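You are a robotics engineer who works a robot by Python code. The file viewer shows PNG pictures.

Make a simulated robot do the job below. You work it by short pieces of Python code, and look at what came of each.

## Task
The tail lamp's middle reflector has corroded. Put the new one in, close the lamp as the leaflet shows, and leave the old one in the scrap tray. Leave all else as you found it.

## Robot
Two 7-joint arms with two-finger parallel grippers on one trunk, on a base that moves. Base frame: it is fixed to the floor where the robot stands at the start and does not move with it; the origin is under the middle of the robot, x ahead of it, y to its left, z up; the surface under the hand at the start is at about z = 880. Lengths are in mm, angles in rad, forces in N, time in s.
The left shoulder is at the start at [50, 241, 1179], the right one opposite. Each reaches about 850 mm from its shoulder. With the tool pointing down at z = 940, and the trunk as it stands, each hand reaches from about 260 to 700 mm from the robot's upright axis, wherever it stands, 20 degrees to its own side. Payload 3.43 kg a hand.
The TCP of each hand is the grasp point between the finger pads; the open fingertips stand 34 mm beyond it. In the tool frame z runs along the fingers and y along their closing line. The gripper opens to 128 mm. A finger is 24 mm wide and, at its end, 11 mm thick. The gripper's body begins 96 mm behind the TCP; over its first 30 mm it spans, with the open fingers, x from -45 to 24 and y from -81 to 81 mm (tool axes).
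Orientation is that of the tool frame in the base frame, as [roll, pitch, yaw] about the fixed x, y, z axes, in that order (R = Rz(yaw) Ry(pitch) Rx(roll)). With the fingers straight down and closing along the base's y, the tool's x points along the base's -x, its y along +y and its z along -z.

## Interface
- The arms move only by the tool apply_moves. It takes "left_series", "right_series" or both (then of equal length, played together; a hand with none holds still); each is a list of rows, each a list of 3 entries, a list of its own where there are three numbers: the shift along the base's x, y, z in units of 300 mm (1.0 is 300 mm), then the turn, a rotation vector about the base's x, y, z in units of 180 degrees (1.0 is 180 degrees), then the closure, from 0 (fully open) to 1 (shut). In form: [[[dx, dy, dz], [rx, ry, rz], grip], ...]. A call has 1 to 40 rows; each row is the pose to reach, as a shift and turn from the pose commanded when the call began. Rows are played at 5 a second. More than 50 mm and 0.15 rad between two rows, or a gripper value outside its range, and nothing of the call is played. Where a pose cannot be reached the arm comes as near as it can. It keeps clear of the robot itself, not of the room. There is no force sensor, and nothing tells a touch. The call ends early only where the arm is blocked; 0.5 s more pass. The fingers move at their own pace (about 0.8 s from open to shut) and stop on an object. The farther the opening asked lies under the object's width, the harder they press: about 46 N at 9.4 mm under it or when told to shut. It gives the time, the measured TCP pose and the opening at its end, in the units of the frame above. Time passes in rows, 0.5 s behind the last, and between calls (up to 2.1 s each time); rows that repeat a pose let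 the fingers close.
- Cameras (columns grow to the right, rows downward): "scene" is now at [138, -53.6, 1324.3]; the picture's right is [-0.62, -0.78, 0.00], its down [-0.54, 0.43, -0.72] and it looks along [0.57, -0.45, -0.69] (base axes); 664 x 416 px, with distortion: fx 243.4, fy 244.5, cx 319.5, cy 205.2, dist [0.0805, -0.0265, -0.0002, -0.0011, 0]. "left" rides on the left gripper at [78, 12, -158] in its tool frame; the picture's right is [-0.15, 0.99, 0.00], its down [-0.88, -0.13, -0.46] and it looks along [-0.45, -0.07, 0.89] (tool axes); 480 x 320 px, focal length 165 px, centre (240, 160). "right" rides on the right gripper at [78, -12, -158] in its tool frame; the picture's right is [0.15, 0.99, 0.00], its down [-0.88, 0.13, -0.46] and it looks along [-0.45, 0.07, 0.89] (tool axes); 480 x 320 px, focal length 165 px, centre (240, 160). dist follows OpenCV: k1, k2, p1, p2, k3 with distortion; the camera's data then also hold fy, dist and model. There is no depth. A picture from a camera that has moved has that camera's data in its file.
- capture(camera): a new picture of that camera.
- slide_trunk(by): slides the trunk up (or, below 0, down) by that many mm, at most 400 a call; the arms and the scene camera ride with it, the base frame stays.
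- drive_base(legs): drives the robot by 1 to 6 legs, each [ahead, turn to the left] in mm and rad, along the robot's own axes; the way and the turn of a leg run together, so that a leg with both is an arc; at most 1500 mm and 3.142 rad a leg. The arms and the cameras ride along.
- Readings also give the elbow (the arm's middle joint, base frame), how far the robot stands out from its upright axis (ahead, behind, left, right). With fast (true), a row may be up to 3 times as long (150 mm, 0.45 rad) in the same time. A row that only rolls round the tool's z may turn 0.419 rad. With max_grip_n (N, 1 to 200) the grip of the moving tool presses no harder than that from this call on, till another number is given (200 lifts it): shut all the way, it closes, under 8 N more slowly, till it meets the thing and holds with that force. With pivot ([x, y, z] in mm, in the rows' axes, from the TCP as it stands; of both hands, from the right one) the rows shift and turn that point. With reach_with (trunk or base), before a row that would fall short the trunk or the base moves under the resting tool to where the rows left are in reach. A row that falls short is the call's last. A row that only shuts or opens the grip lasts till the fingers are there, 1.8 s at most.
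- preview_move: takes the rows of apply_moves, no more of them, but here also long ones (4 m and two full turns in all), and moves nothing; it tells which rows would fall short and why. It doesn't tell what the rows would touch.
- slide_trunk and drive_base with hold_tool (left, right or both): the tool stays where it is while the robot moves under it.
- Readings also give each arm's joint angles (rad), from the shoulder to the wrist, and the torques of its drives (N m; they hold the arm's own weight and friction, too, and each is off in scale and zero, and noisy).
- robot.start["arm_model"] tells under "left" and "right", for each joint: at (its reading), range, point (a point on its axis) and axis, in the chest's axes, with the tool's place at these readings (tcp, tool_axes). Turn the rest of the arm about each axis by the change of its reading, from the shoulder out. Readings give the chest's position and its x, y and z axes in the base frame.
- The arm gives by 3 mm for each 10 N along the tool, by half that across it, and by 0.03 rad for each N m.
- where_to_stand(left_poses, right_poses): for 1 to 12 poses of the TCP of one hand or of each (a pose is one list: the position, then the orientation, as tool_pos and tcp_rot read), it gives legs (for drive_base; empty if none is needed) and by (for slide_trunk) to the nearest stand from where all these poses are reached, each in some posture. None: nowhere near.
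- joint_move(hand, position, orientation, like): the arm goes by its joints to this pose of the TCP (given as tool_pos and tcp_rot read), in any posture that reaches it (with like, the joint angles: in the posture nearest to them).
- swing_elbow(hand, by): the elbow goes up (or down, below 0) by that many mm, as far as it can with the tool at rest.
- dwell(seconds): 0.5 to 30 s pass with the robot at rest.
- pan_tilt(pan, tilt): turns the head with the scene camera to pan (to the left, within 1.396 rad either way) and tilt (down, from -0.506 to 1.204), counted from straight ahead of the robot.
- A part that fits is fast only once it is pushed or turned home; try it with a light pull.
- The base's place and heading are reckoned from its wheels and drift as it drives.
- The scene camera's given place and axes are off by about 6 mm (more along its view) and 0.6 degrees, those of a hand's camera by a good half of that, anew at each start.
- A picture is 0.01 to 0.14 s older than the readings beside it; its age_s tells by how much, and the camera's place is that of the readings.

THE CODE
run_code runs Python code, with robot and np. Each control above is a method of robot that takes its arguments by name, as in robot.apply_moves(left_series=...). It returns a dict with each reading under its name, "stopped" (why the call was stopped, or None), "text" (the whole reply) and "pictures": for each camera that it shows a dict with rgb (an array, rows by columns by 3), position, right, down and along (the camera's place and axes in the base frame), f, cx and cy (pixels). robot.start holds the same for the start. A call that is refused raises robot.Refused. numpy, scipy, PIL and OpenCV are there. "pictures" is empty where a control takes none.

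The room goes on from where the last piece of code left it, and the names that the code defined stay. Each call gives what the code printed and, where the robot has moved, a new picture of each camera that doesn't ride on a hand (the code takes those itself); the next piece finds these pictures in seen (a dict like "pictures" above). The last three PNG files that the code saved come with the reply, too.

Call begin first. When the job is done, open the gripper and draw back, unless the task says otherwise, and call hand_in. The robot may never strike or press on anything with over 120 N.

Request:
begin()

```text
The code runs in /workdir/runs/start0.
clock: 0.0
left_tool_pos: [437.1, 53.5, 1156.8]
left_tcp_rot: [-3.141, 0.0, 3.141]
left_finger_gap: 127.8
left_joint angles: [1.944, 0.307, -1.391, 1.468, -1.23, 1.887, -1.894]
left_joint torques: [13.43, 0.69, 4.68, -1.99, 0.05, 0.08, -0.13]
left_elbow: [328.6, 315.2, 1292.1]
right_tool_pos: [414.4, -328.9, 1174.5]
right_tcp_rot: [3.14, -0.001, -3.141]
right_finger_gap: 128.0
right_joint angles: [-0.372, 2.321, 0.651, 1.663, 2.272, -1.635, 0.501]
right_joint torques: [7.07, 5.45, 4.9, -3.05, 0.02, 0.09, -0.2]
right_elbow: [145.2, -456.6, 1381.0]
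trunk travel left (down, up): [-350.0, 51.0]
robot x, y, heading: [-0.2, 0.9, 0.0]
stands out: [482.0, 280.0, 381.0, 534.0]
chest position: [0.5, 0.3, 1178.7]
chest axes: [[1.0, 0.0, 0.0], [0.0, 1.0, 0.0], [0.0, 0.0, 1.0]]
head pan, tilt: [-0.668, 0.763]
at 0 s; pictures: scene
```

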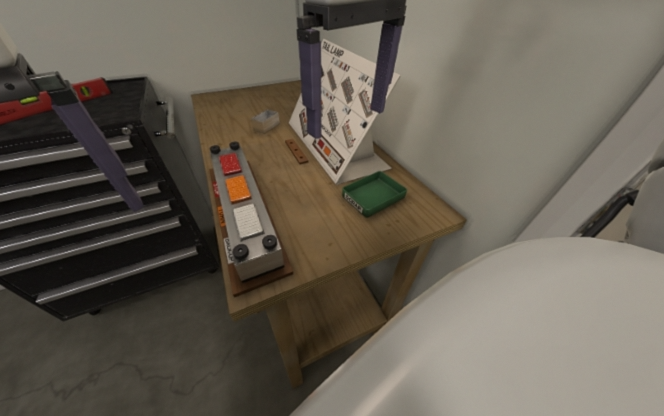

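```python
from PIL import Image
import cv2
print(robot.start.keys())
print(robot.start['arm_model'])
def save(p,name,s=2):
    im=Image.fromarray(p['rgb']); im=im.resize((im.width*s,im.height*s),Image.LANCZOS); im.save(name)
P={}
for c in ['scene','left','right']:
    r=robot.capture(camera=c); p=r['pictures'][c]; P[c]=p
    print({k:v for k,v in p.items() if k!='rgb'})
    save(p,c+'.png')
print(r['text'])
```

```text
dict_keys(['stopped', 'text', 'clock', 'left_tool_pos', 'left_tcp_rot', 'left_finger_gap', 'left_joint angles', 'left_joint torques', 'left_elbow', 'right_tool_pos', 'right_tcp_rot', 'right_finger_gap', 'right_joint angles', 'right_joint torques', 'right_elbow', 'trunk travel left (down, up)', 'robot x, y, heading', 'stands out', 'chest position', 'chest axes', 'head pan, tilt', 'pictures', 'arm_model'])
{'left': {'at': [1.94499, 0.3077, -1.3905, 1.46712, -1.22958, 1.886, -1.89421], 'range': [[-1.15192, 2.96706], [-0.40143, 2.56563], [-2.56563, 2.56563], [0.03491, 2.51327], [-2.86234, 2.86234], [-2.00713, 2.00713], [-3.00197, 3.00197]], 'point': [[50.0, 176.8, 0.0], [50.0, 241.2, 0.0], [132.5, 269.3, 32.4], [329.2, 316.3, 113.5], [375.5, 237.7, 149.7], [437.2, 53.9, 213.0], [437.2, 53.9, 158.0]], 'axis': [[0.0, -1.0, 0.0], [-0.3655, 0.0, 0.9308], [-0.8871, -0.3028, -0.3484], [0.4101, -0.1709, -0.8959], [-0.3025, 0.9012, -0.3104], [0.948, 0.3182, -0.0001], [0.0, 0.0004, 1.0]], 'slides': [False, False, False, False, False, False, False], 'tcp': [437.2, 53.8, -23.0], 'tool_axes': [[-1.0, -0.0005, 0.0], [-0.0005, 1.0, -0.0004], [0.0, -0.0004, -1.0]]}, 'right': {'at': [-0.37141, 2.32216, 0.65136, 1.6626, 2.27329, -1.63607, 0.50091], 'range': [[-1.15192, 2.96706], [-0.40143, 2.56563], [-2.56563, 2.56563], [0.03491, 2.51327], [-2.86234, 2.86234], [-2.00713, 2.00713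], [-3.00197, 3.00197]], 'point': [[50.0, -176.7, 0.0], [50.0, -241.1, 0.0], [73.0, -309.1, 59.2], [144.8, -459.4, 199.7], [235.5, -427.2, 218.8], [414.0, -329.5, 232.1], [414.0, -329.5, 177.1]], 'axis': [[0.0, -1.0, 0.0], [-0.9318, 0.0, 0.363], [0.2478, -0.7308, 0.636], [-0.354, 0.5428, 0.7616], [0.8753, 0.4791, 0.0653], [0.4802, -0.8772, 0.0001], [0.0001, 0.0, -1.0]], 'slides': [False, False, False, False, False, False, False], 'tcp': [414.1, -329.5, -3.9], 'tool_axes': [[-1.0, 0.0001, -0.0001], [0.0001, 1.0, 0.0], [0.0001, 0.0, -1.0]]}}
{'position': array([ 138. ,  -53.6, 1324.3]), 'right': array([-0.6198, -0.7848,  0.    ]), 'down': array([-0.5423,  0.4283, -0.7228]), 'along': array([ 0.5672, -0.448 , -0.6911]), 'f': 243.4, 'cx': 319.5, 'cy': 205.2, 'fy': 244.5, 'dist': array([ 0.0805, -0.0265, -0.0002, -0.0011,  0.    ]), 'model': 'radial', 'age_s': 0.045}
{'position': array([ 358. ,   65.4, 1312.8]), 'right': array([ 1.457e-01,  9.893e-01, -3.000e-04]), 'down': array([ 0.8812, -0.1296,  0.4547]), 'along': array([ 0.4497, -0.0666, -0.8907]), 'f': 165.3, 'cx': 240.0, 'cy': 160.0, 'age_s': 0.025}
{'position': array([ 338. , -341.9, 1333.7]), 'right': array([-1.454e-01,  9.893e-01,  1.000e-04]), 'down': array([0.8805, 0.1294, 0.4561]), 'along': array([ 0.4512,  0.0664, -0.89  ]), 'f': 165.3, 'cx': 240.0, 'cy': 160.0, 'age_s': 0.024}
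taken
at 0 s; pictures: scene.png, left.png, right.png
```

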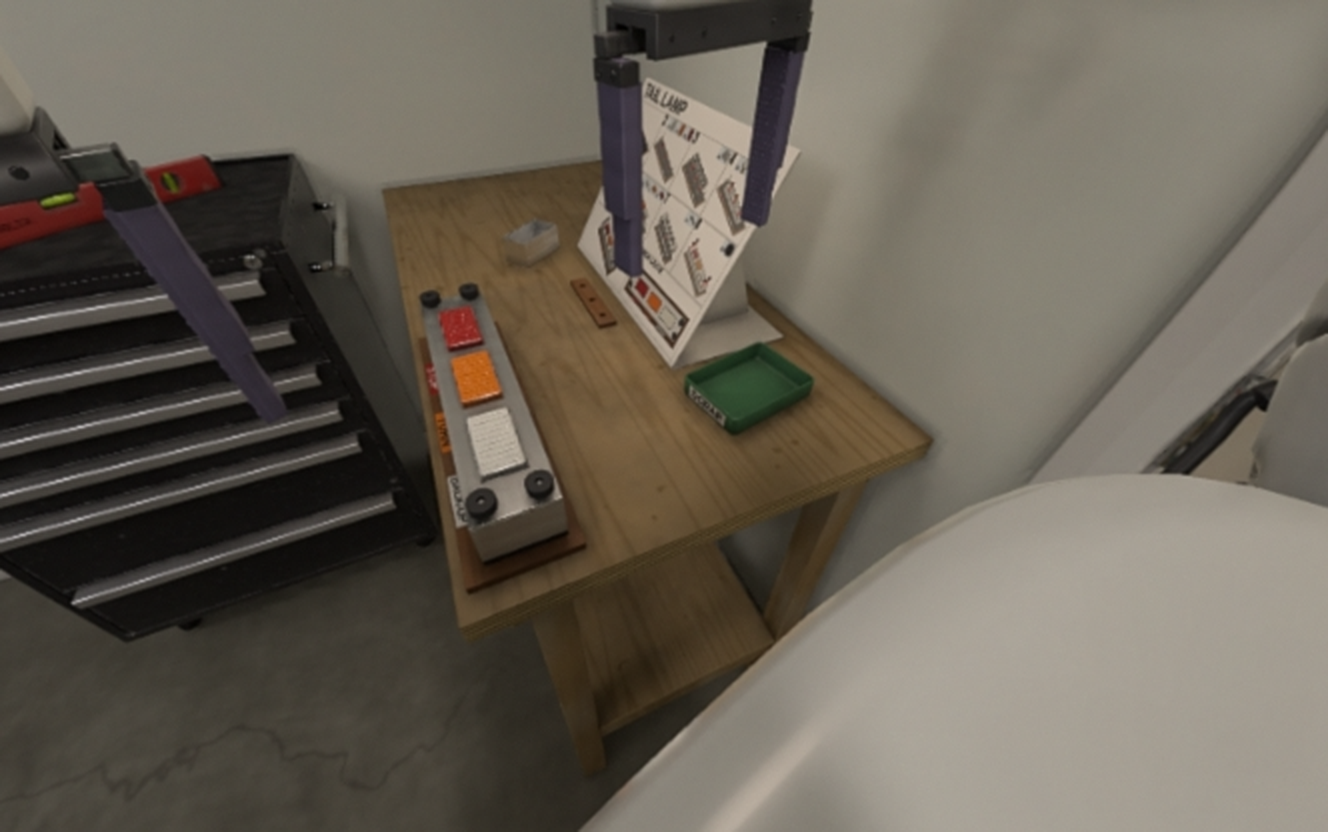

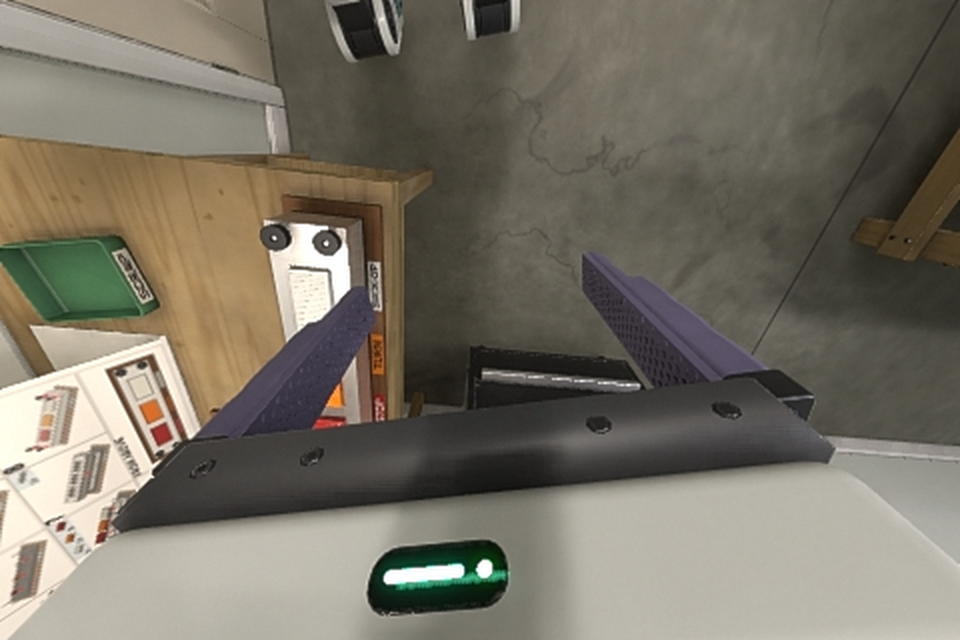

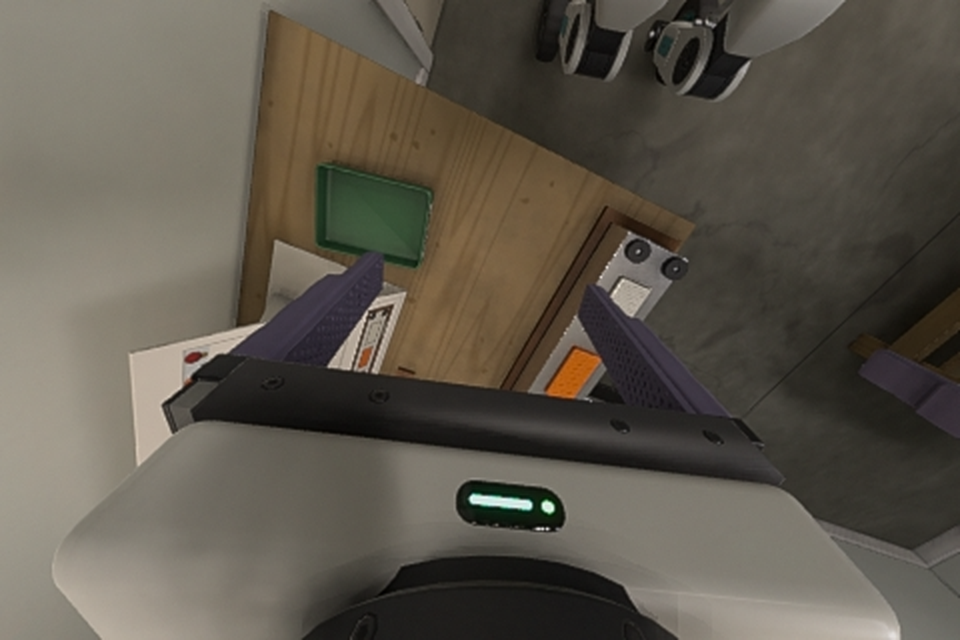

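```python
from scipy.spatial.transform import Rotation as Rot
def camR(p): return np.array([p['right'],p['down'],p['along']],float).T
def Kof(p): return np.array([[p['f'],0,p['cx']],[0,p.get('fy',p['f']),p['cy']],[0,0,1.]])
def ray(p,u,v):
    d=p.get('dist',None)
    if d is not None:
        xy=cv2.undistortPoints(np.array([[[u,v]]],float),Kof(p),np.array(d,float))[0,0]
    else: xy=np.array([(u-p['cx'])/p['f'],(v-p['cy'])/p['f']])
    w=camR(p)@np.array([xy[0],xy[1],1.]); return w/np.linalg.norm(w)
def bp(p,u,v,z):
    w=ray(p,u,v); o=np.array(p['position'],float); return o+w*(z-o[2])/w[2]
def proj(p,X):
    X=np.atleast_2d(np.array(X,float)); c=(X-p['position'])@camR(p)
    x=c[:,0]/c[:,2]; y=c[:,1]/c[:,2]
    d=p.get('dist',None)
    if d is not None:
        r2=x*x+y*y; k=1+d[0]*r2+d[1]*r2*r2+d[4]*r2**3
        x,y=x*k+2*d[2]*x*y+d[3]*(r2+2*x*x), y*k+d[2]*(r2+2*y*y)+2*d[3]*x*y
    u=x*p['f']+p['cx']; v=y*p.get('fy',p['f'])+p['cy']
    u[c[:,2]<=0]=-1e4
    return np.stack([u,v],1)
def tri(obs):
    A=np.zeros((3,3));b=np.zeros(3)
    for p,u,v in obs:
        w=ray(p,u,v);M=np.eye(3)-np.outer(w,w);A+=M;b+=M@p['position']
    X=np.linalg.solve(A,b)
    return X,[np.round(proj(p,X)[0]-[u,v],1) for p,u,v in obs]
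def ortho(p,z,x0,x1,y0,y1,s=2,name=None,grid=50):
    # image: up=+x, left=+y
    xs=np.arange(x1,x0,-1/s); ys=np.arange(y1,y0,-1/s)
    Y,X=np.meshgrid(ys,xs); uv=proj(p,np.stack([X.ravel(),Y.ravel(),np.full(X.size,z)],1)).astype(np.float32)
    im=cv2.remap(p['rgb'],uv[:,0].reshape(X.shape),uv[:,1].reshape(X.shape),cv2.INTER_CUBIC)
    im=np.ascontiguousarray(im)
    if grid:
        for x in np.arange(np.ceil(x0/grid)*grid,x1,grid):
            r=int((x1-x)*s); cv2.line(im,(0,r),(12,r),(0,255,255),1); cv2.putText(im,str(int(x)),(14,r+4),0,0.4,(0,255,255),1)
            for y in np.arange(np.ceil(y0/grid)*grid,y1,grid):
                c=int((y1-y)*s); cv2.drawMarker(im,(c,r),(0,255,255),0,5,1)
        for y in np.arange(np.ceil(y0/grid)*grid,y1,grid):
            c=int((y1-y)*s); cv2.putText(im,str(int(y)),(c-14,12),0,0.4,(0,255,255),1)
    if name: Image.fromarray(im).save(name)
    return im
ortho(P['scene'],880,200,950,-650,50,1.3,'o1.png')
ortho(P['left'],880,200,950,-650,50,1.3,'o2.png')
ortho(P['right'],880,200,950,-650,50,1.3,'o3.png')
print(tri([(P['scene'],481/2,503/2),(P['left'],327/2,242/2),(P['right'],675/2,268/2)]))
print(tri([(P['scene'],540/2,484/2),(P['left'],275/2,236/2),(P['right'],637/2,251/2)]))
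print(tri([(P['scene'],931/2,438/2),(P['right'],271/2,11/2)]))
print(tri([(P['scene'],461/2,627/2),(P['right'],694/2,221/2),(P['left'],402/2,181/2)]))
```

```text
(array([ 420.98043589, -103.90209262,  971.13707202]), [array([0.6, 0.2]), array([0.5, 1.6]), array([ 0.7, -1. ])])
(array([ 407.62777123, -154.06934311,  971.35101056]), [array([ 0.6, -0.2]), array([0.8, 1.7]), array([ 0.8, -1.4])])
(array([ 242.12086481, -570.89062178,  894.41441025]), [array([-1.5,  0.1]), array([-1.2, -1.8])])
(array([380.40237601, -40.80890911, 873.88836232]), [array([-1.3,  4.5]), array([0.5, 0.3]), array([-2.2,  2.2])])
at 0 s; pictures: o1.png, o2.png, o3.png
```

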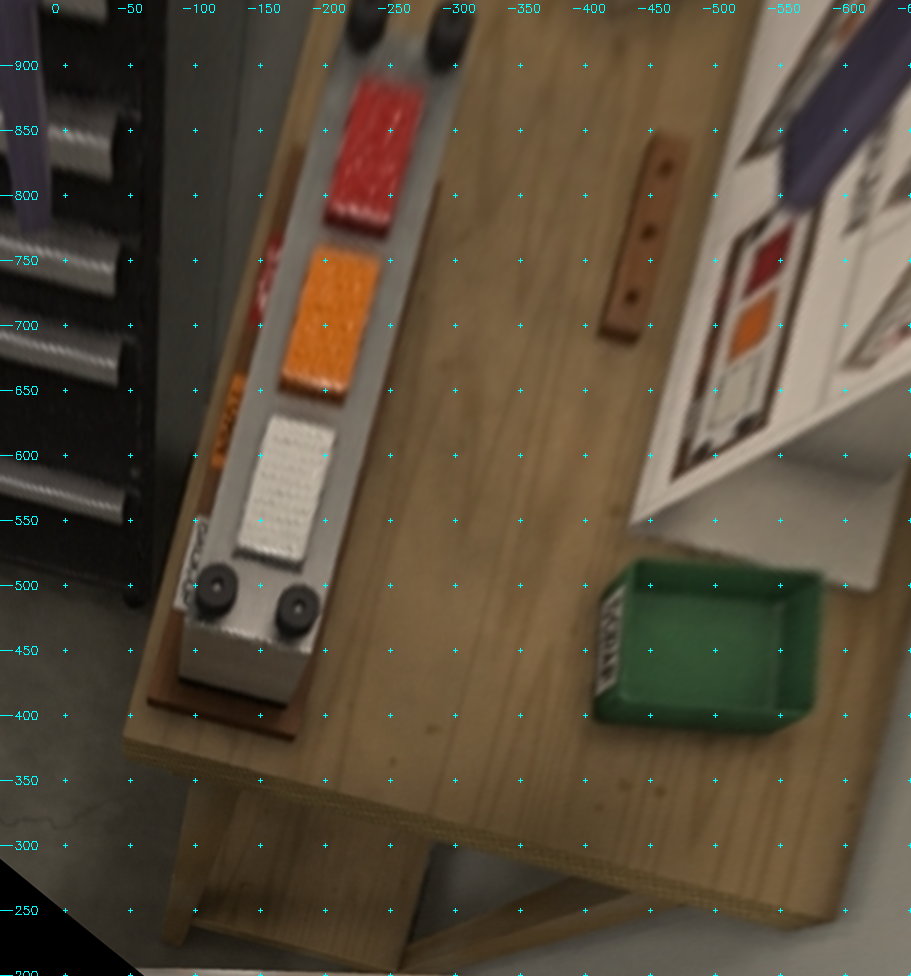

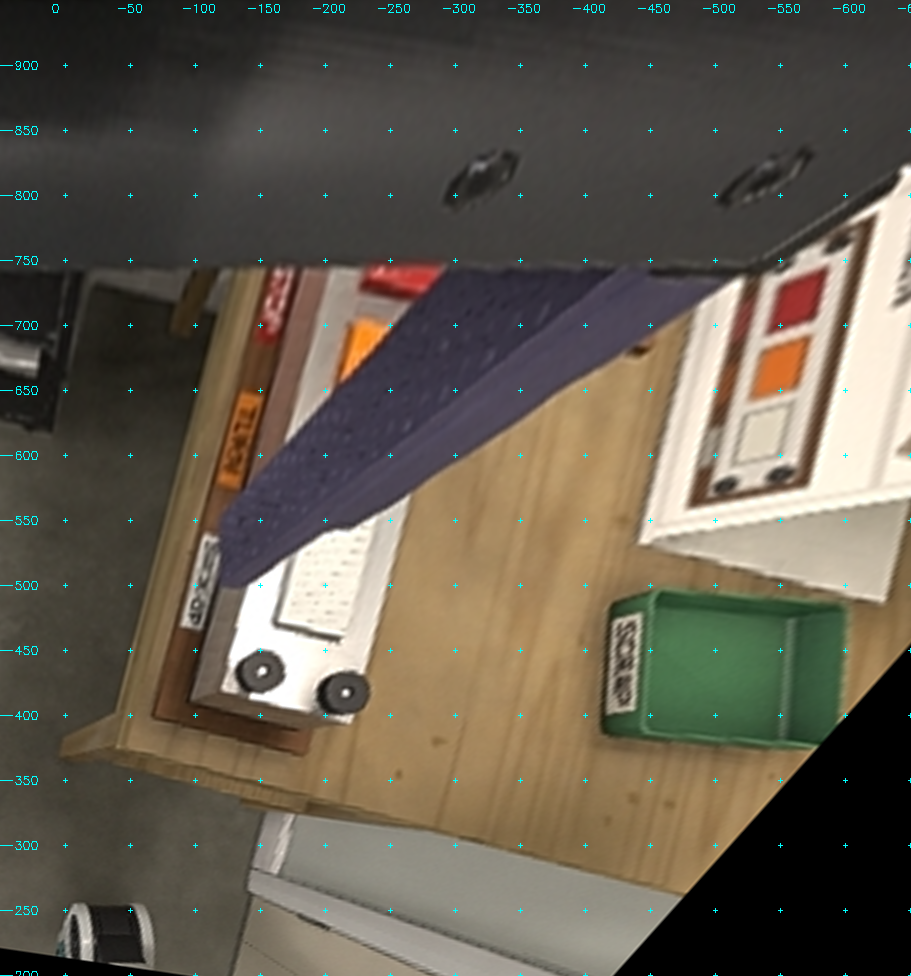

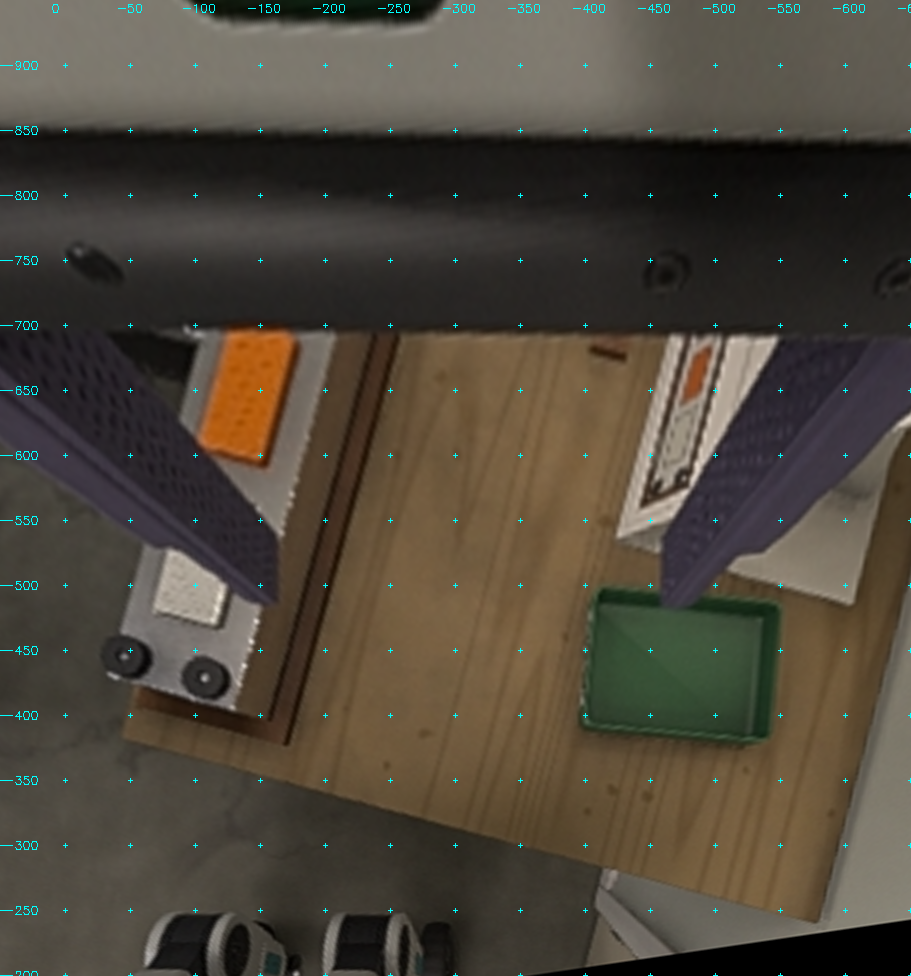

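```python
ims=[]
LOOK=[]
for pan,tilt in [(1.3,0.6),(0.5,0.7),(0.0,0.7),(-0.5,0.35)]:
    r=robot.pan_tilt(pan=pan,tilt=tilt)
    p=robot.capture(camera='scene')['pictures']['scene']; LOOK.append(p); ims.append(p['rgb'])
Image.fromarray(np.vstack([np.hstack(ims[:2]),np.hstack(ims[2:])])).save('look.png')
ortho(LOOK[1],0,-500,2000,-700,1800,0.4,'o1.png',grid=250)
print(r['text'])
```

```text
clock: 6.5
left_tool_pos: [437.1, 53.5, 1156.8]
left_tcp_rot: [-3.141, 0.0, 3.141]
left_finger_gap: 127.8
left_joint angles: [1.944, 0.307, -1.391, 1.468, -1.23, 1.887, -1.894]
left_joint torques: [13.33, 0.55, 4.57, -2.19, 0.08, 0.09, -0.14]
left_elbow: [328.6, 315.2, 1292.1]
right_tool_pos: [414.3, -328.9, 1174.5]
right_tcp_rot: [3.14, -0.001, -3.141]
right_finger_gap: 128.0
right_joint angles: [-0.372, 2.321, 0.651, 1.663, 2.272, -1.635, 0.501]
right_joint torques: [7.29, 5.59, 4.81, -2.93, 0.01, 0.1, -0.21]
right_elbow: [145.2, -456.6, 1381.0]
trunk travel left (down, up): [-350.0, 51.0]
robot x, y, heading: [-0.2, 0.9, 0.0]
stands out: [482.0, 280.0, 381.0, 533.0]
chest position: [0.5, 0.3, 1178.8]
chest axes: [[1.0, 0.0, 0.0], [0.0, 1.0, 0.0], [0.0, 0.0, 1.0]]
head pan, tilt: [-0.499, 0.353]
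at 6 s; pictures: scene, look.png, o1.png
```

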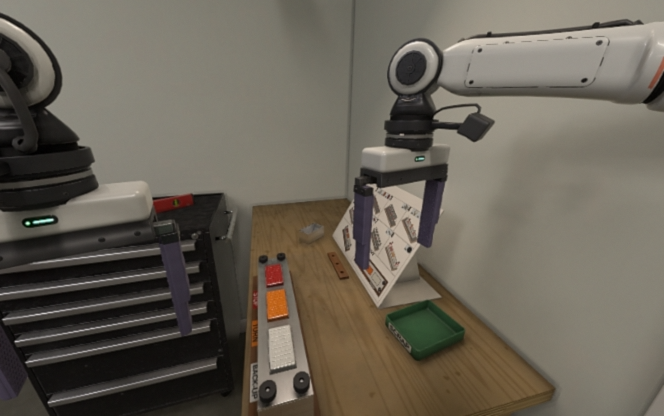

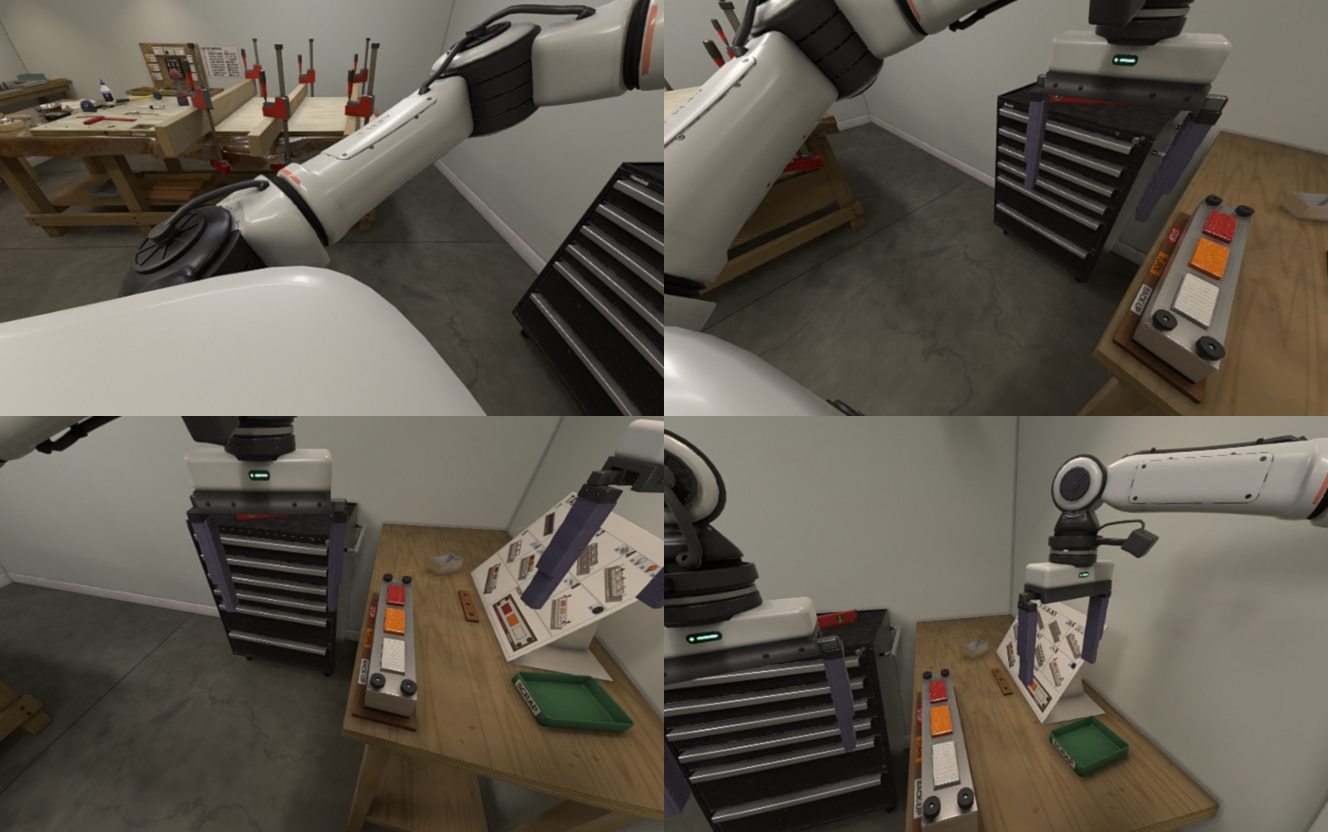

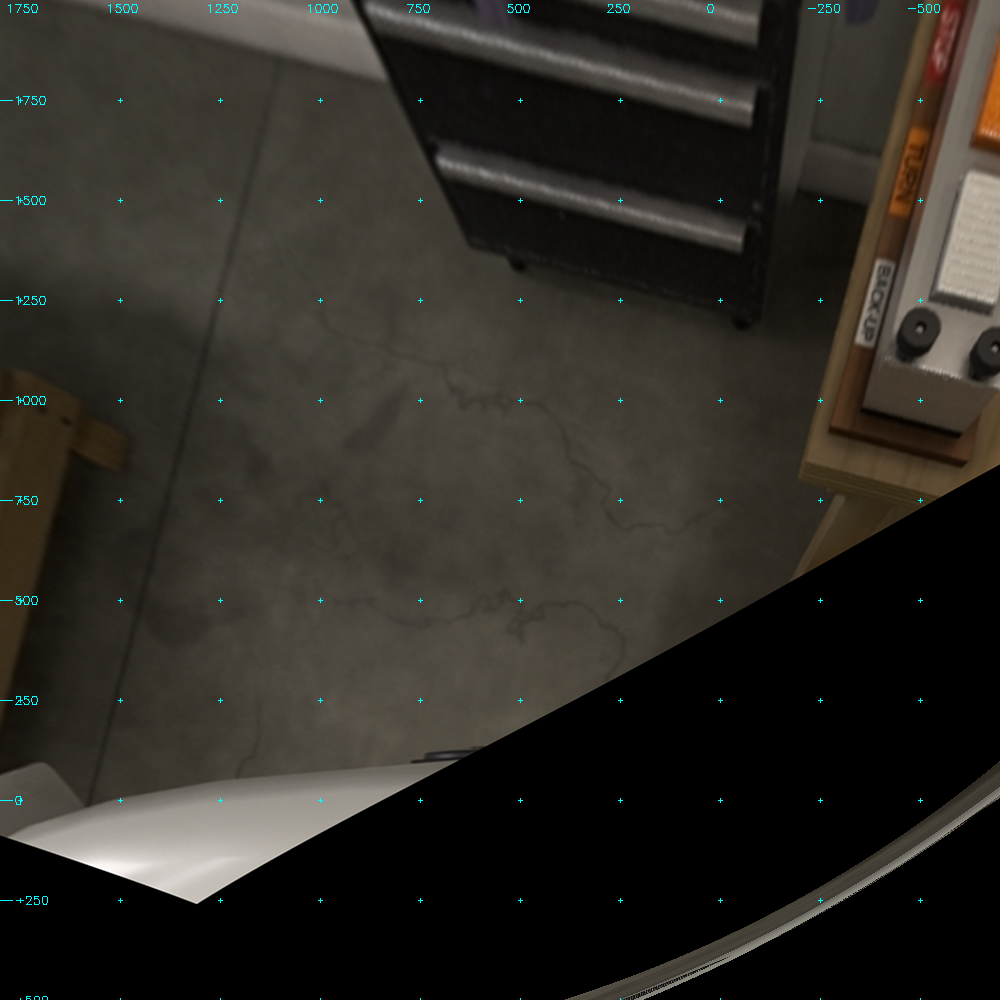

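```python
robot.pan_tilt(pan=0,tilt=0.7)
r=robot.drive_base(legs=[[0,1.2],[450,0],[0,-1.142],[600,0],[0,-1.882],[150,0]])
print(r['text'])
```

```text
clock: 25.2
left_tool_pos: [702.8, -140.1, 1154.8]
left_tcp_rot: [-3.141, 0.001, 1.341]
left_finger_gap: 127.8
left_joint angles: [1.944, 0.307, -1.389, 1.468, -1.23, 1.887, -1.894]
left_joint torques: [13.26, 1.0, 4.72, -2.22, 0.14, 0.12, -0.16]
left_elbow: [981.2, -95.9, 1291.5]
right_tool_pos: [335.9, -30.6, 1175.2]
right_tcp_rot: [3.141, 0.0, 1.341]
right_finger_gap: 128.0
right_joint angles: [-0.37, 2.321, 0.651, 1.663, 2.272, -1.635, 0.501]
right_joint torques: [7.01, 5.23, 4.71, -3.41, 0.04, 0.0, -0.19]
right_elbow: [269.7, 257.9, 1377.7]
trunk travel left (down, up): [-350.0, 51.0]
robot x, y, heading: [749.2, 298.3, -1.8]
stands out: [483.0, 280.0, 381.0, 534.0]
chest position: [749.9, 296.6, 1178.9]
chest axes: [[-0.2278, -0.9737, -0.0006], [0.9737, -0.2278, 0.0], [-0.0002, -0.0006, 1.0]]
head pan, tilt: [0.0, 0.7]
at 25 s; pictures: scene
```

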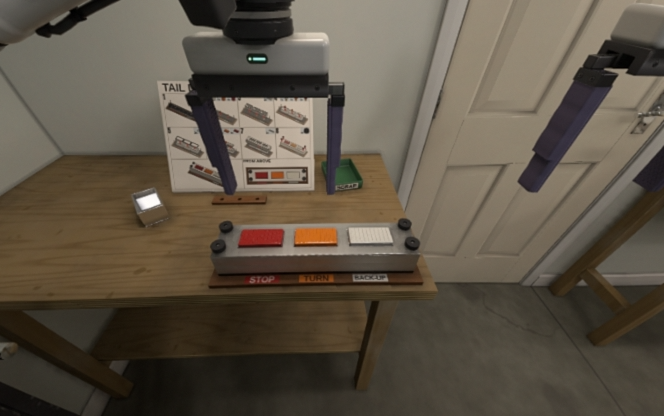

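```python
for c in ['scene','left','right']:
    r=robot.capture(camera=c); p=r['pictures'][c]; P[c]=p
    print({k:v for k,v in p.items() if k!='rgb'})
    save(p,c+'.png')
for uv in [(437,292),(0,303),(383,154),(64,155)]: print(bp(P['scene'],*uv,880))
for uv in [(226,226),(218,246),(404,223),(412,243)]: print(bp(P['scene'],*uv,971))
print(r.keys())
```

```text
{'position': array([ 713.6,  141.8, 1329.6]), 'right': array([-0.9737,  0.2278,  0.    ]), 'down': array([ 0.147 ,  0.6282, -0.764 ]), 'along': array([-0.174 , -0.7439, -0.6452]), 'f': 243.4, 'cx': 319.5, 'cy': 205.2, 'fy': 244.5, 'dist': array([ 0.0805, -0.0265, -0.0002, -0.0011,  0.    ]), 'model': 'radial', 'age_s': 0.027}
{'position': array([ 730.1,  -66.4, 1312.2]), 'right': array([ 9.297e-01, -3.682e-01, -6.000e-04]), 'down': array([-0.3277, -0.8283,  0.4545]), 'along': array([-0.1678, -0.4224, -0.8907]), 'f': 165.3, 'cx': 240.0, 'cy': 160.0, 'age_s': 0.04}
{'position': array([ 340.2,   47.2, 1333.6]), 'right': array([ 0.9967, -0.0821,  0.0014]), 'down': array([-0.0738, -0.8873,  0.4553]), 'along': array([-0.0362, -0.4538, -0.8904]), 'f': 165.3, 'cx': 240.0, 'cy': 160.0, 'age_s': 0.04}
[425.80924638 -64.84035787 880.        ]
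[1235.01023996 -238.07833182  880.        ]
[ 291.59843316 -611.74067251  880.        ]
[1404.43770191 -846.05773528  880.        ]
[ 818.57514539 -251.20756734  971.        ]
[ 829.8081694  -199.76184047  971.        ]
[ 458.2962986  -175.71762485  971.        ]
[ 470.06435797 -122.80904283  971.        ]
dict_keys(['stopped', 'text', 'taken', 'pictures'])
at 25 s; pictures: scene.png, left.png, right.png
```

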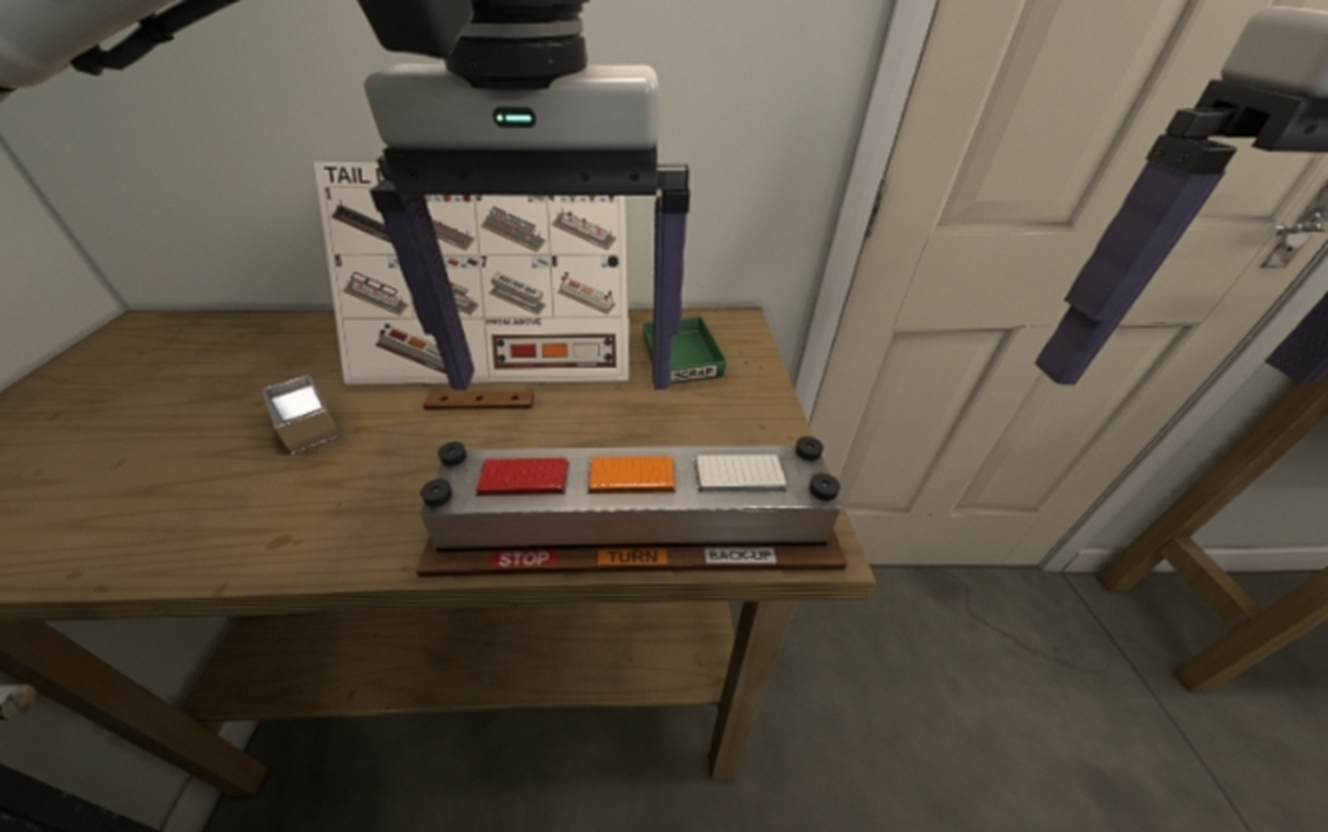

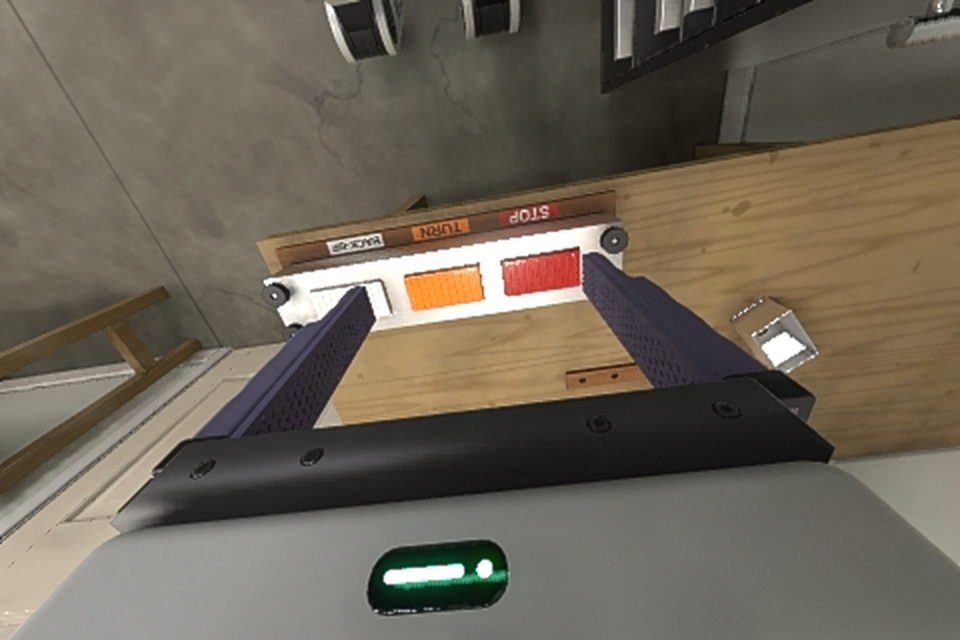

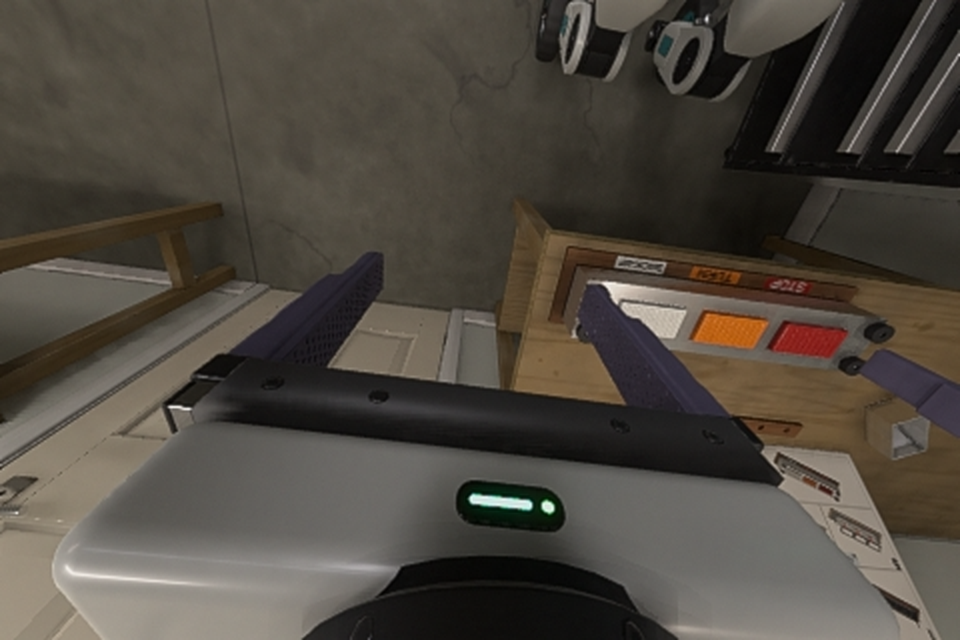

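```python
r=robot.drive_base(legs=[[0,0.02],[100,0]])
print(r['text'])
ST=r
ca=np.array(r['chest axes'][0]); HD=np.arctan2(ca[1],ca[0]); O=np.array([r['robot x, y, heading'][0],r['robot x, y, heading'][1],0.])
RW=Rot.from_euler('z',HD).as_matrix()
print(HD,O)
def toW(X): return (np.array(X,float)-O)@RW
def toB(X): return np.array(X,float)@RW.T+O
def cap(c):
    p=dict(robot.capture(camera=c)['pictures'][c])
    p['position']=toW(p['position'])
    for k in ['right','down','along']: p[k]=np.array(p[k])@RW
    return p
def pose(h,st=None):
    st=st or ST
    return toW(st[h+'_tool_pos']), RW.T@Rot.from_euler('xyz',st[h+'_tcp_rot']).as_matrix()
RD=np.diag([-1.,1,-1])
def Rz(a): return Rot.from_euler('z',a,degrees=True).as_matrix()
def Ry(a): return Rot.from_euler('y',a,degrees=True).as_matrix()
def Rx(a): return Rot.from_euler('x',a,degrees=True).as_matrix()
def ori(yaw=0,pitch=0,roll=0):  # pitch>0: fingers point forward
    return Rz(yaw)@Ry(-pitch)@Rx(roll)@RD
for h in ['left','right']: print(pose(h))
p=cap('scene'); ortho(p,880,250,950,-350,800,1.1,'o1.png'); ortho(p,971,300,550,-250,250,2.5,'o2.png')
```

```text
clock: 27.0
left_tool_pos: [691.2, -238.3, 1155.6]
left_tcp_rot: [3.141, 0.0, 1.361]
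left_finger_gap: 127.8
left_joint angles: [1.944, 0.307, -1.389, 1.468, -1.23, 1.887, -1.894]
left_joint torques: [13.34, 0.97, 4.64, -2.1, 0.14, 0.1, -0.16]
left_elbow: [968.6, -187.6, 1289.9]
right_tool_pos: [320.7, -135.9, 1174.4]
right_tcp_rot: [3.141, 0.0, 1.361]
right_finger_gap: 128.0
right_joint angles: [-0.37, 2.321, 0.651, 1.663, 2.272, -1.635, 0.501]
right_joint torques: [6.85, 5.58, 4.96, -3.48, 0.03, 0.03, -0.23]
right_elbow: [251.2, 156.2, 1376.6]
trunk travel left (down, up): [-350.0, 51.0]
robot x, y, heading: [729.7, 204.8, -1.783]
stands out: [483.0, 280.0, 381.0, 534.0]
chest position: [729.4, 200.0, 1178.4]
chest axes: [[-0.2086, -0.978, -0.0008], [0.978, -0.2086, 0.0], [-0.0002, -0.0008, 1.0]]
head pan, tilt: [0.0, 0.7]
-1.780939793703697 [729.7 204.8   0. ]
(array([ 441.38335021,   54.77771587, 1155.6       ]), array([[-9.99999940e-01, -3.47140046e-04, -2.05733818e-07],
       [-3.47140107e-04,  9.99999764e-01,  5.92653519e-04],
       [ 0.00000000e+00,  5.92653555e-04, -9.99999824e-01]]))
(array([ 418.52242689, -328.93231551, 1174.4       ]), array([[-9.99999940e-01, -3.47140046e-04, -2.05733818e-07],
       [-3.47140107e-04,  9.99999764e-01,  5.92653519e-04],
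       [ 0.00000000e+00,  5.92653555e-04, -9.99999824e-01]]))
at 27 s; pictures: scene, o1.png, o2.png
```

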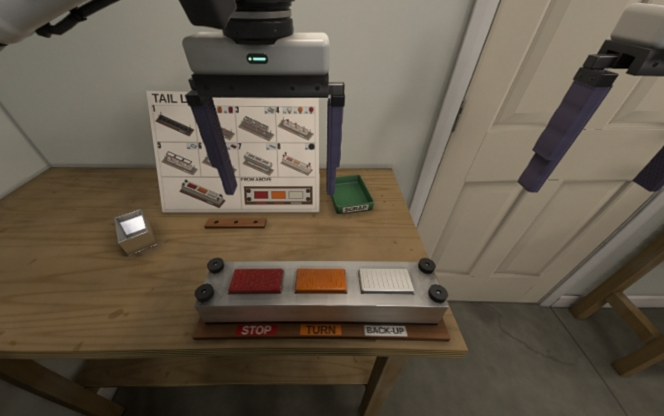

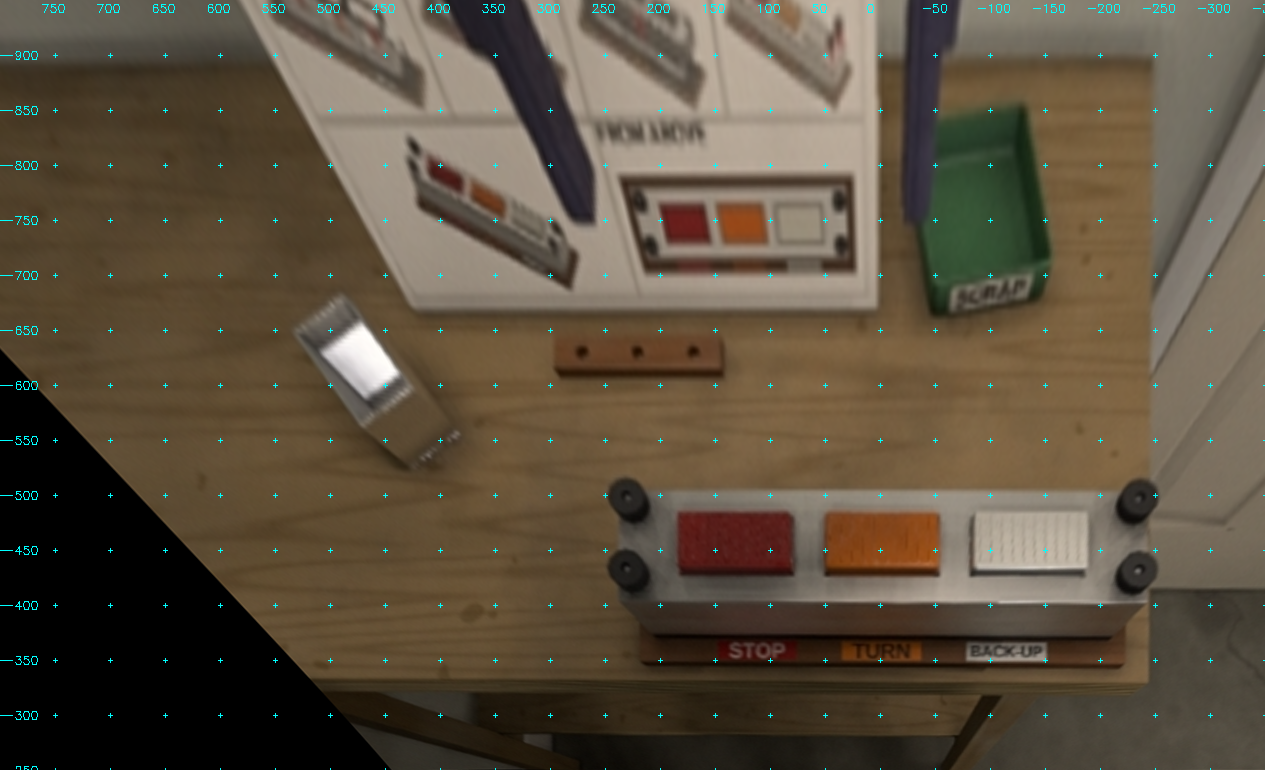

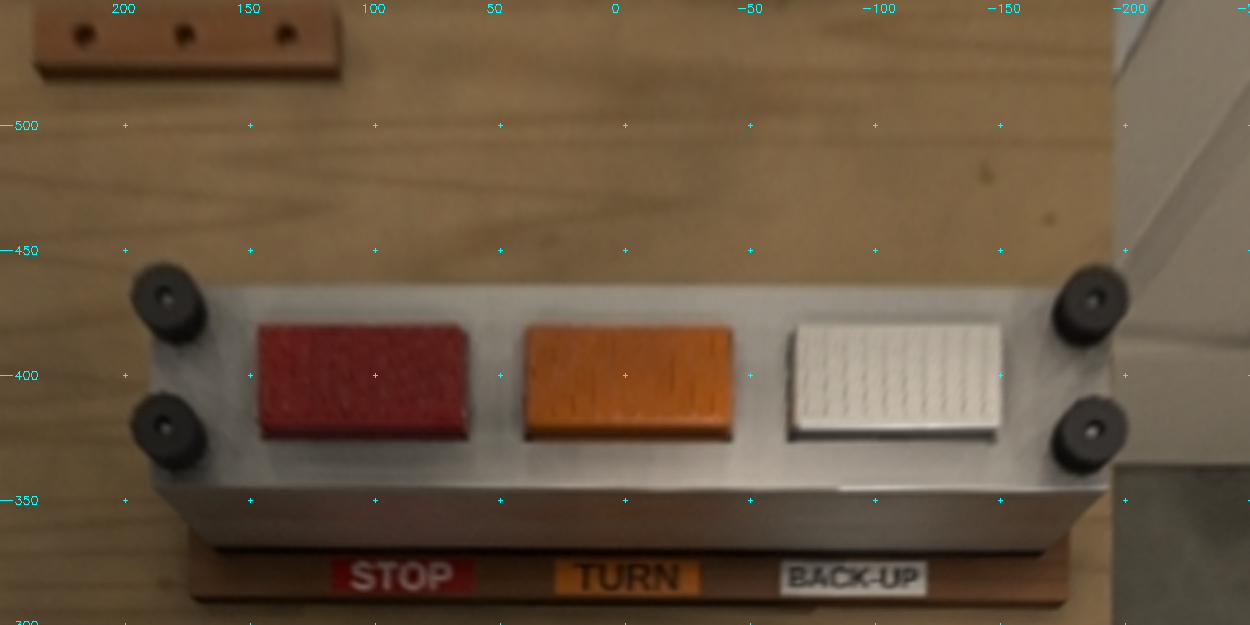

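```python
def bpplane(p,u,v,n,d):
    w=ray(p,u,v); o=p['position']; n=np.array(n,float); return o+w*(d-o@n)/(w@n)
bl=bp(p,162.5,212,880); print(bl, bpplane(p,147,91,[0,1,0],bl[1]))
CMD={h:list(pose(h))+[0.0] for h in ['left','right']}
def rows_for(h,wps,step=30,astep=7,fastroll=False):
    p0,R0,g0=CMD[h]; rows=[]; pa,Ra,ga=p0,R0,g0
    for wp in wps:
        pb=pa if wp.get('p') is None else np.array(wp['p'],float)
        if wp.get('d') is not None: pb=pb+np.array(wp['d'],float)
        Rb=Ra if wp.get('R') is None else wp['R']
        gb=ga if wp.get('g') is None else wp['g']
        rv=Rot.from_matrix(Rb@Ra.T).as_rotvec()
        n=wp.get('n') or max(1,int(np.ceil(max(np.linalg.norm(pb-pa)/wp.get('step',step),np.degrees(np.linalg.norm(rv))/wp.get('astep',astep))-1e-6)))
        for i in range(1,n+1):
            t=i/n; rows.append((pa+(pb-pa)*t,Rot.from_rotvec(rv*t).as_matrix()@Ra,gb if not wp.get('gl') else ga+(gb-ga)*t))
        pa,Ra,ga=pb,Rb,gb
    return rows
def enc(h,rows):
    p0,R0,_=CMD[h]
    return [[(RW@(p-p0)/300).tolist(),(RW@Rot.from_matrix(R@R0.T).as_rotvec()/np.pi).tolist(),float(g)] for p,R,g in rows]
def err(h):
    p,R=pose(h); return p-CMD[h][0], np.degrees(Rot.from_matrix(R@CMD[h][1].T).as_rotvec())
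def rep(h):
    p,R=pose(h); e,a=err(h)
    print(h,'pos',np.round(p,1),'err',np.round(e,1),'aerr',np.round(a,1),'gap',ST[h+'_finger_gap'],'q',np.round(ST[h+'_joint angles'],2),'chest z',ST['chest position'][2])
def sync(h): CMD[h][0],CMD[h][1]=pose(h)
class Stop(Exception): pass
def play(d,quiet=False,**kw):
    global ST
    n=max(len(v) for v in d.values())
    d={h:v+[v[-1]]*(n-len(v)) for h,v in d.items()}
    for i in range(0,n,40):
        r=robot.apply_moves(**{h+'_series':enc(h,v[i:i+40]) for h,v in d.items()},**kw); ST=r
        for h,v in d.items(): CMD[h]=list(v[i:i+40][-1])
        if r['stopped']:
            print('STOPPED',r['stopped']); print(r['text'])
            for h in d: rep(h); sync(h)
            raise Stop(r['stopped'])
    if not quiet:
        for h in d: rep(h)
    return r
def go(h,*wps,step=30,astep=7,quiet=False,**kw): return play({h:rows_for(h,wps,step,astep)},quiet=quiet,**kw)
def prev(h,*wps,step=100,astep=20):
    r=robot.preview_move(**{h+'_series':enc(h,rows_for(h,wps,step,astep))}); print(r['text'][:900]); return r
def G(mm): return 1-mm/128
prev('left',dict(p=[600,220,1130],R=ori(0,60)))
```

```text
[668.69607392 423.44030032 880.        ] [ 820.88404046  423.44030032 1140.5141511 ]
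every row is in reach
at 27 s; pictures: scene
```

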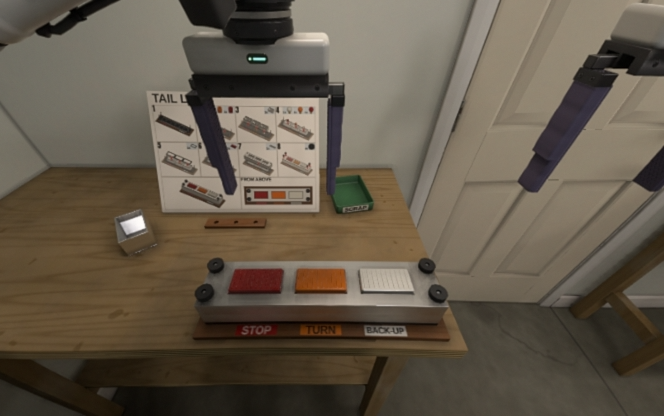

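```python
L0=np.array([669,423,880.]); Lu=np.array([0.504,0,0.864]); Ln=np.array([-0.864,0,0.504])
def leaf(p,s0,s1,a0,a1,sc=4):
    ss=np.arange(s1,s0,-1/sc); aa=np.arange(a0,a1,1/sc); A,S=np.meshgrid(aa,ss)
    X=L0+S.reshape(-1,1)*Lu+A.reshape(-1,1)*np.array([0,-1,0])
    uv=proj(p,X).astype(np.float32)
    return cv2.remap(p['rgb'],uv[:,0].reshape(A.shape),uv[:,1].reshape(A.shape),cv2.INTER_LANCZOS4)
LP={}
def lpose(s,a): return L0+s*Lu+np.array([0,-a,0])+80*Ln
go('left',dict(p=[560,250,1180],R=ori(0,45)))
for s,a in [(295,110),(295,320)]:
    go('left',dict(p=lpose(s,a),R=ori(0,60)))
    robot.dwell(seconds=0.5)
    LP[s,a]=cap('left')
    Image.fromarray(leaf(LP[s,a],140,305,a-130,a+130,5)).save(f'l{a}.png')
```

```text
left pos [ 561.5  250.6 1181.3] err [1.5 0.6 1.3] aerr [0.1 0.2 0.2] gap 127.8 q [ 2.01  0.97 -1.55  1.93 -1.84  1.4  -2.15] chest z 1178.4
left pos [ 749.2  311.9 1174.7] err [ 0.6 -1.1 -0.5] aerr [ 0.1  0.4 -0. ] gap 127.8 q [ 1.79  0.78 -1.56  1.3  -2.06  0.9  -2.45] chest z 1178.4
left pos [ 749.6  102.3 1175.1] err [ 1.1 -0.7 -0.1] aerr [0.1 0.2 0.3] gap 127.8 q [ 1.82  0.33 -1.6   1.22 -2.24  1.09 -2.06] chest z 1178.8
at 34 s; pictures: scene, l110.png, l320.png
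```

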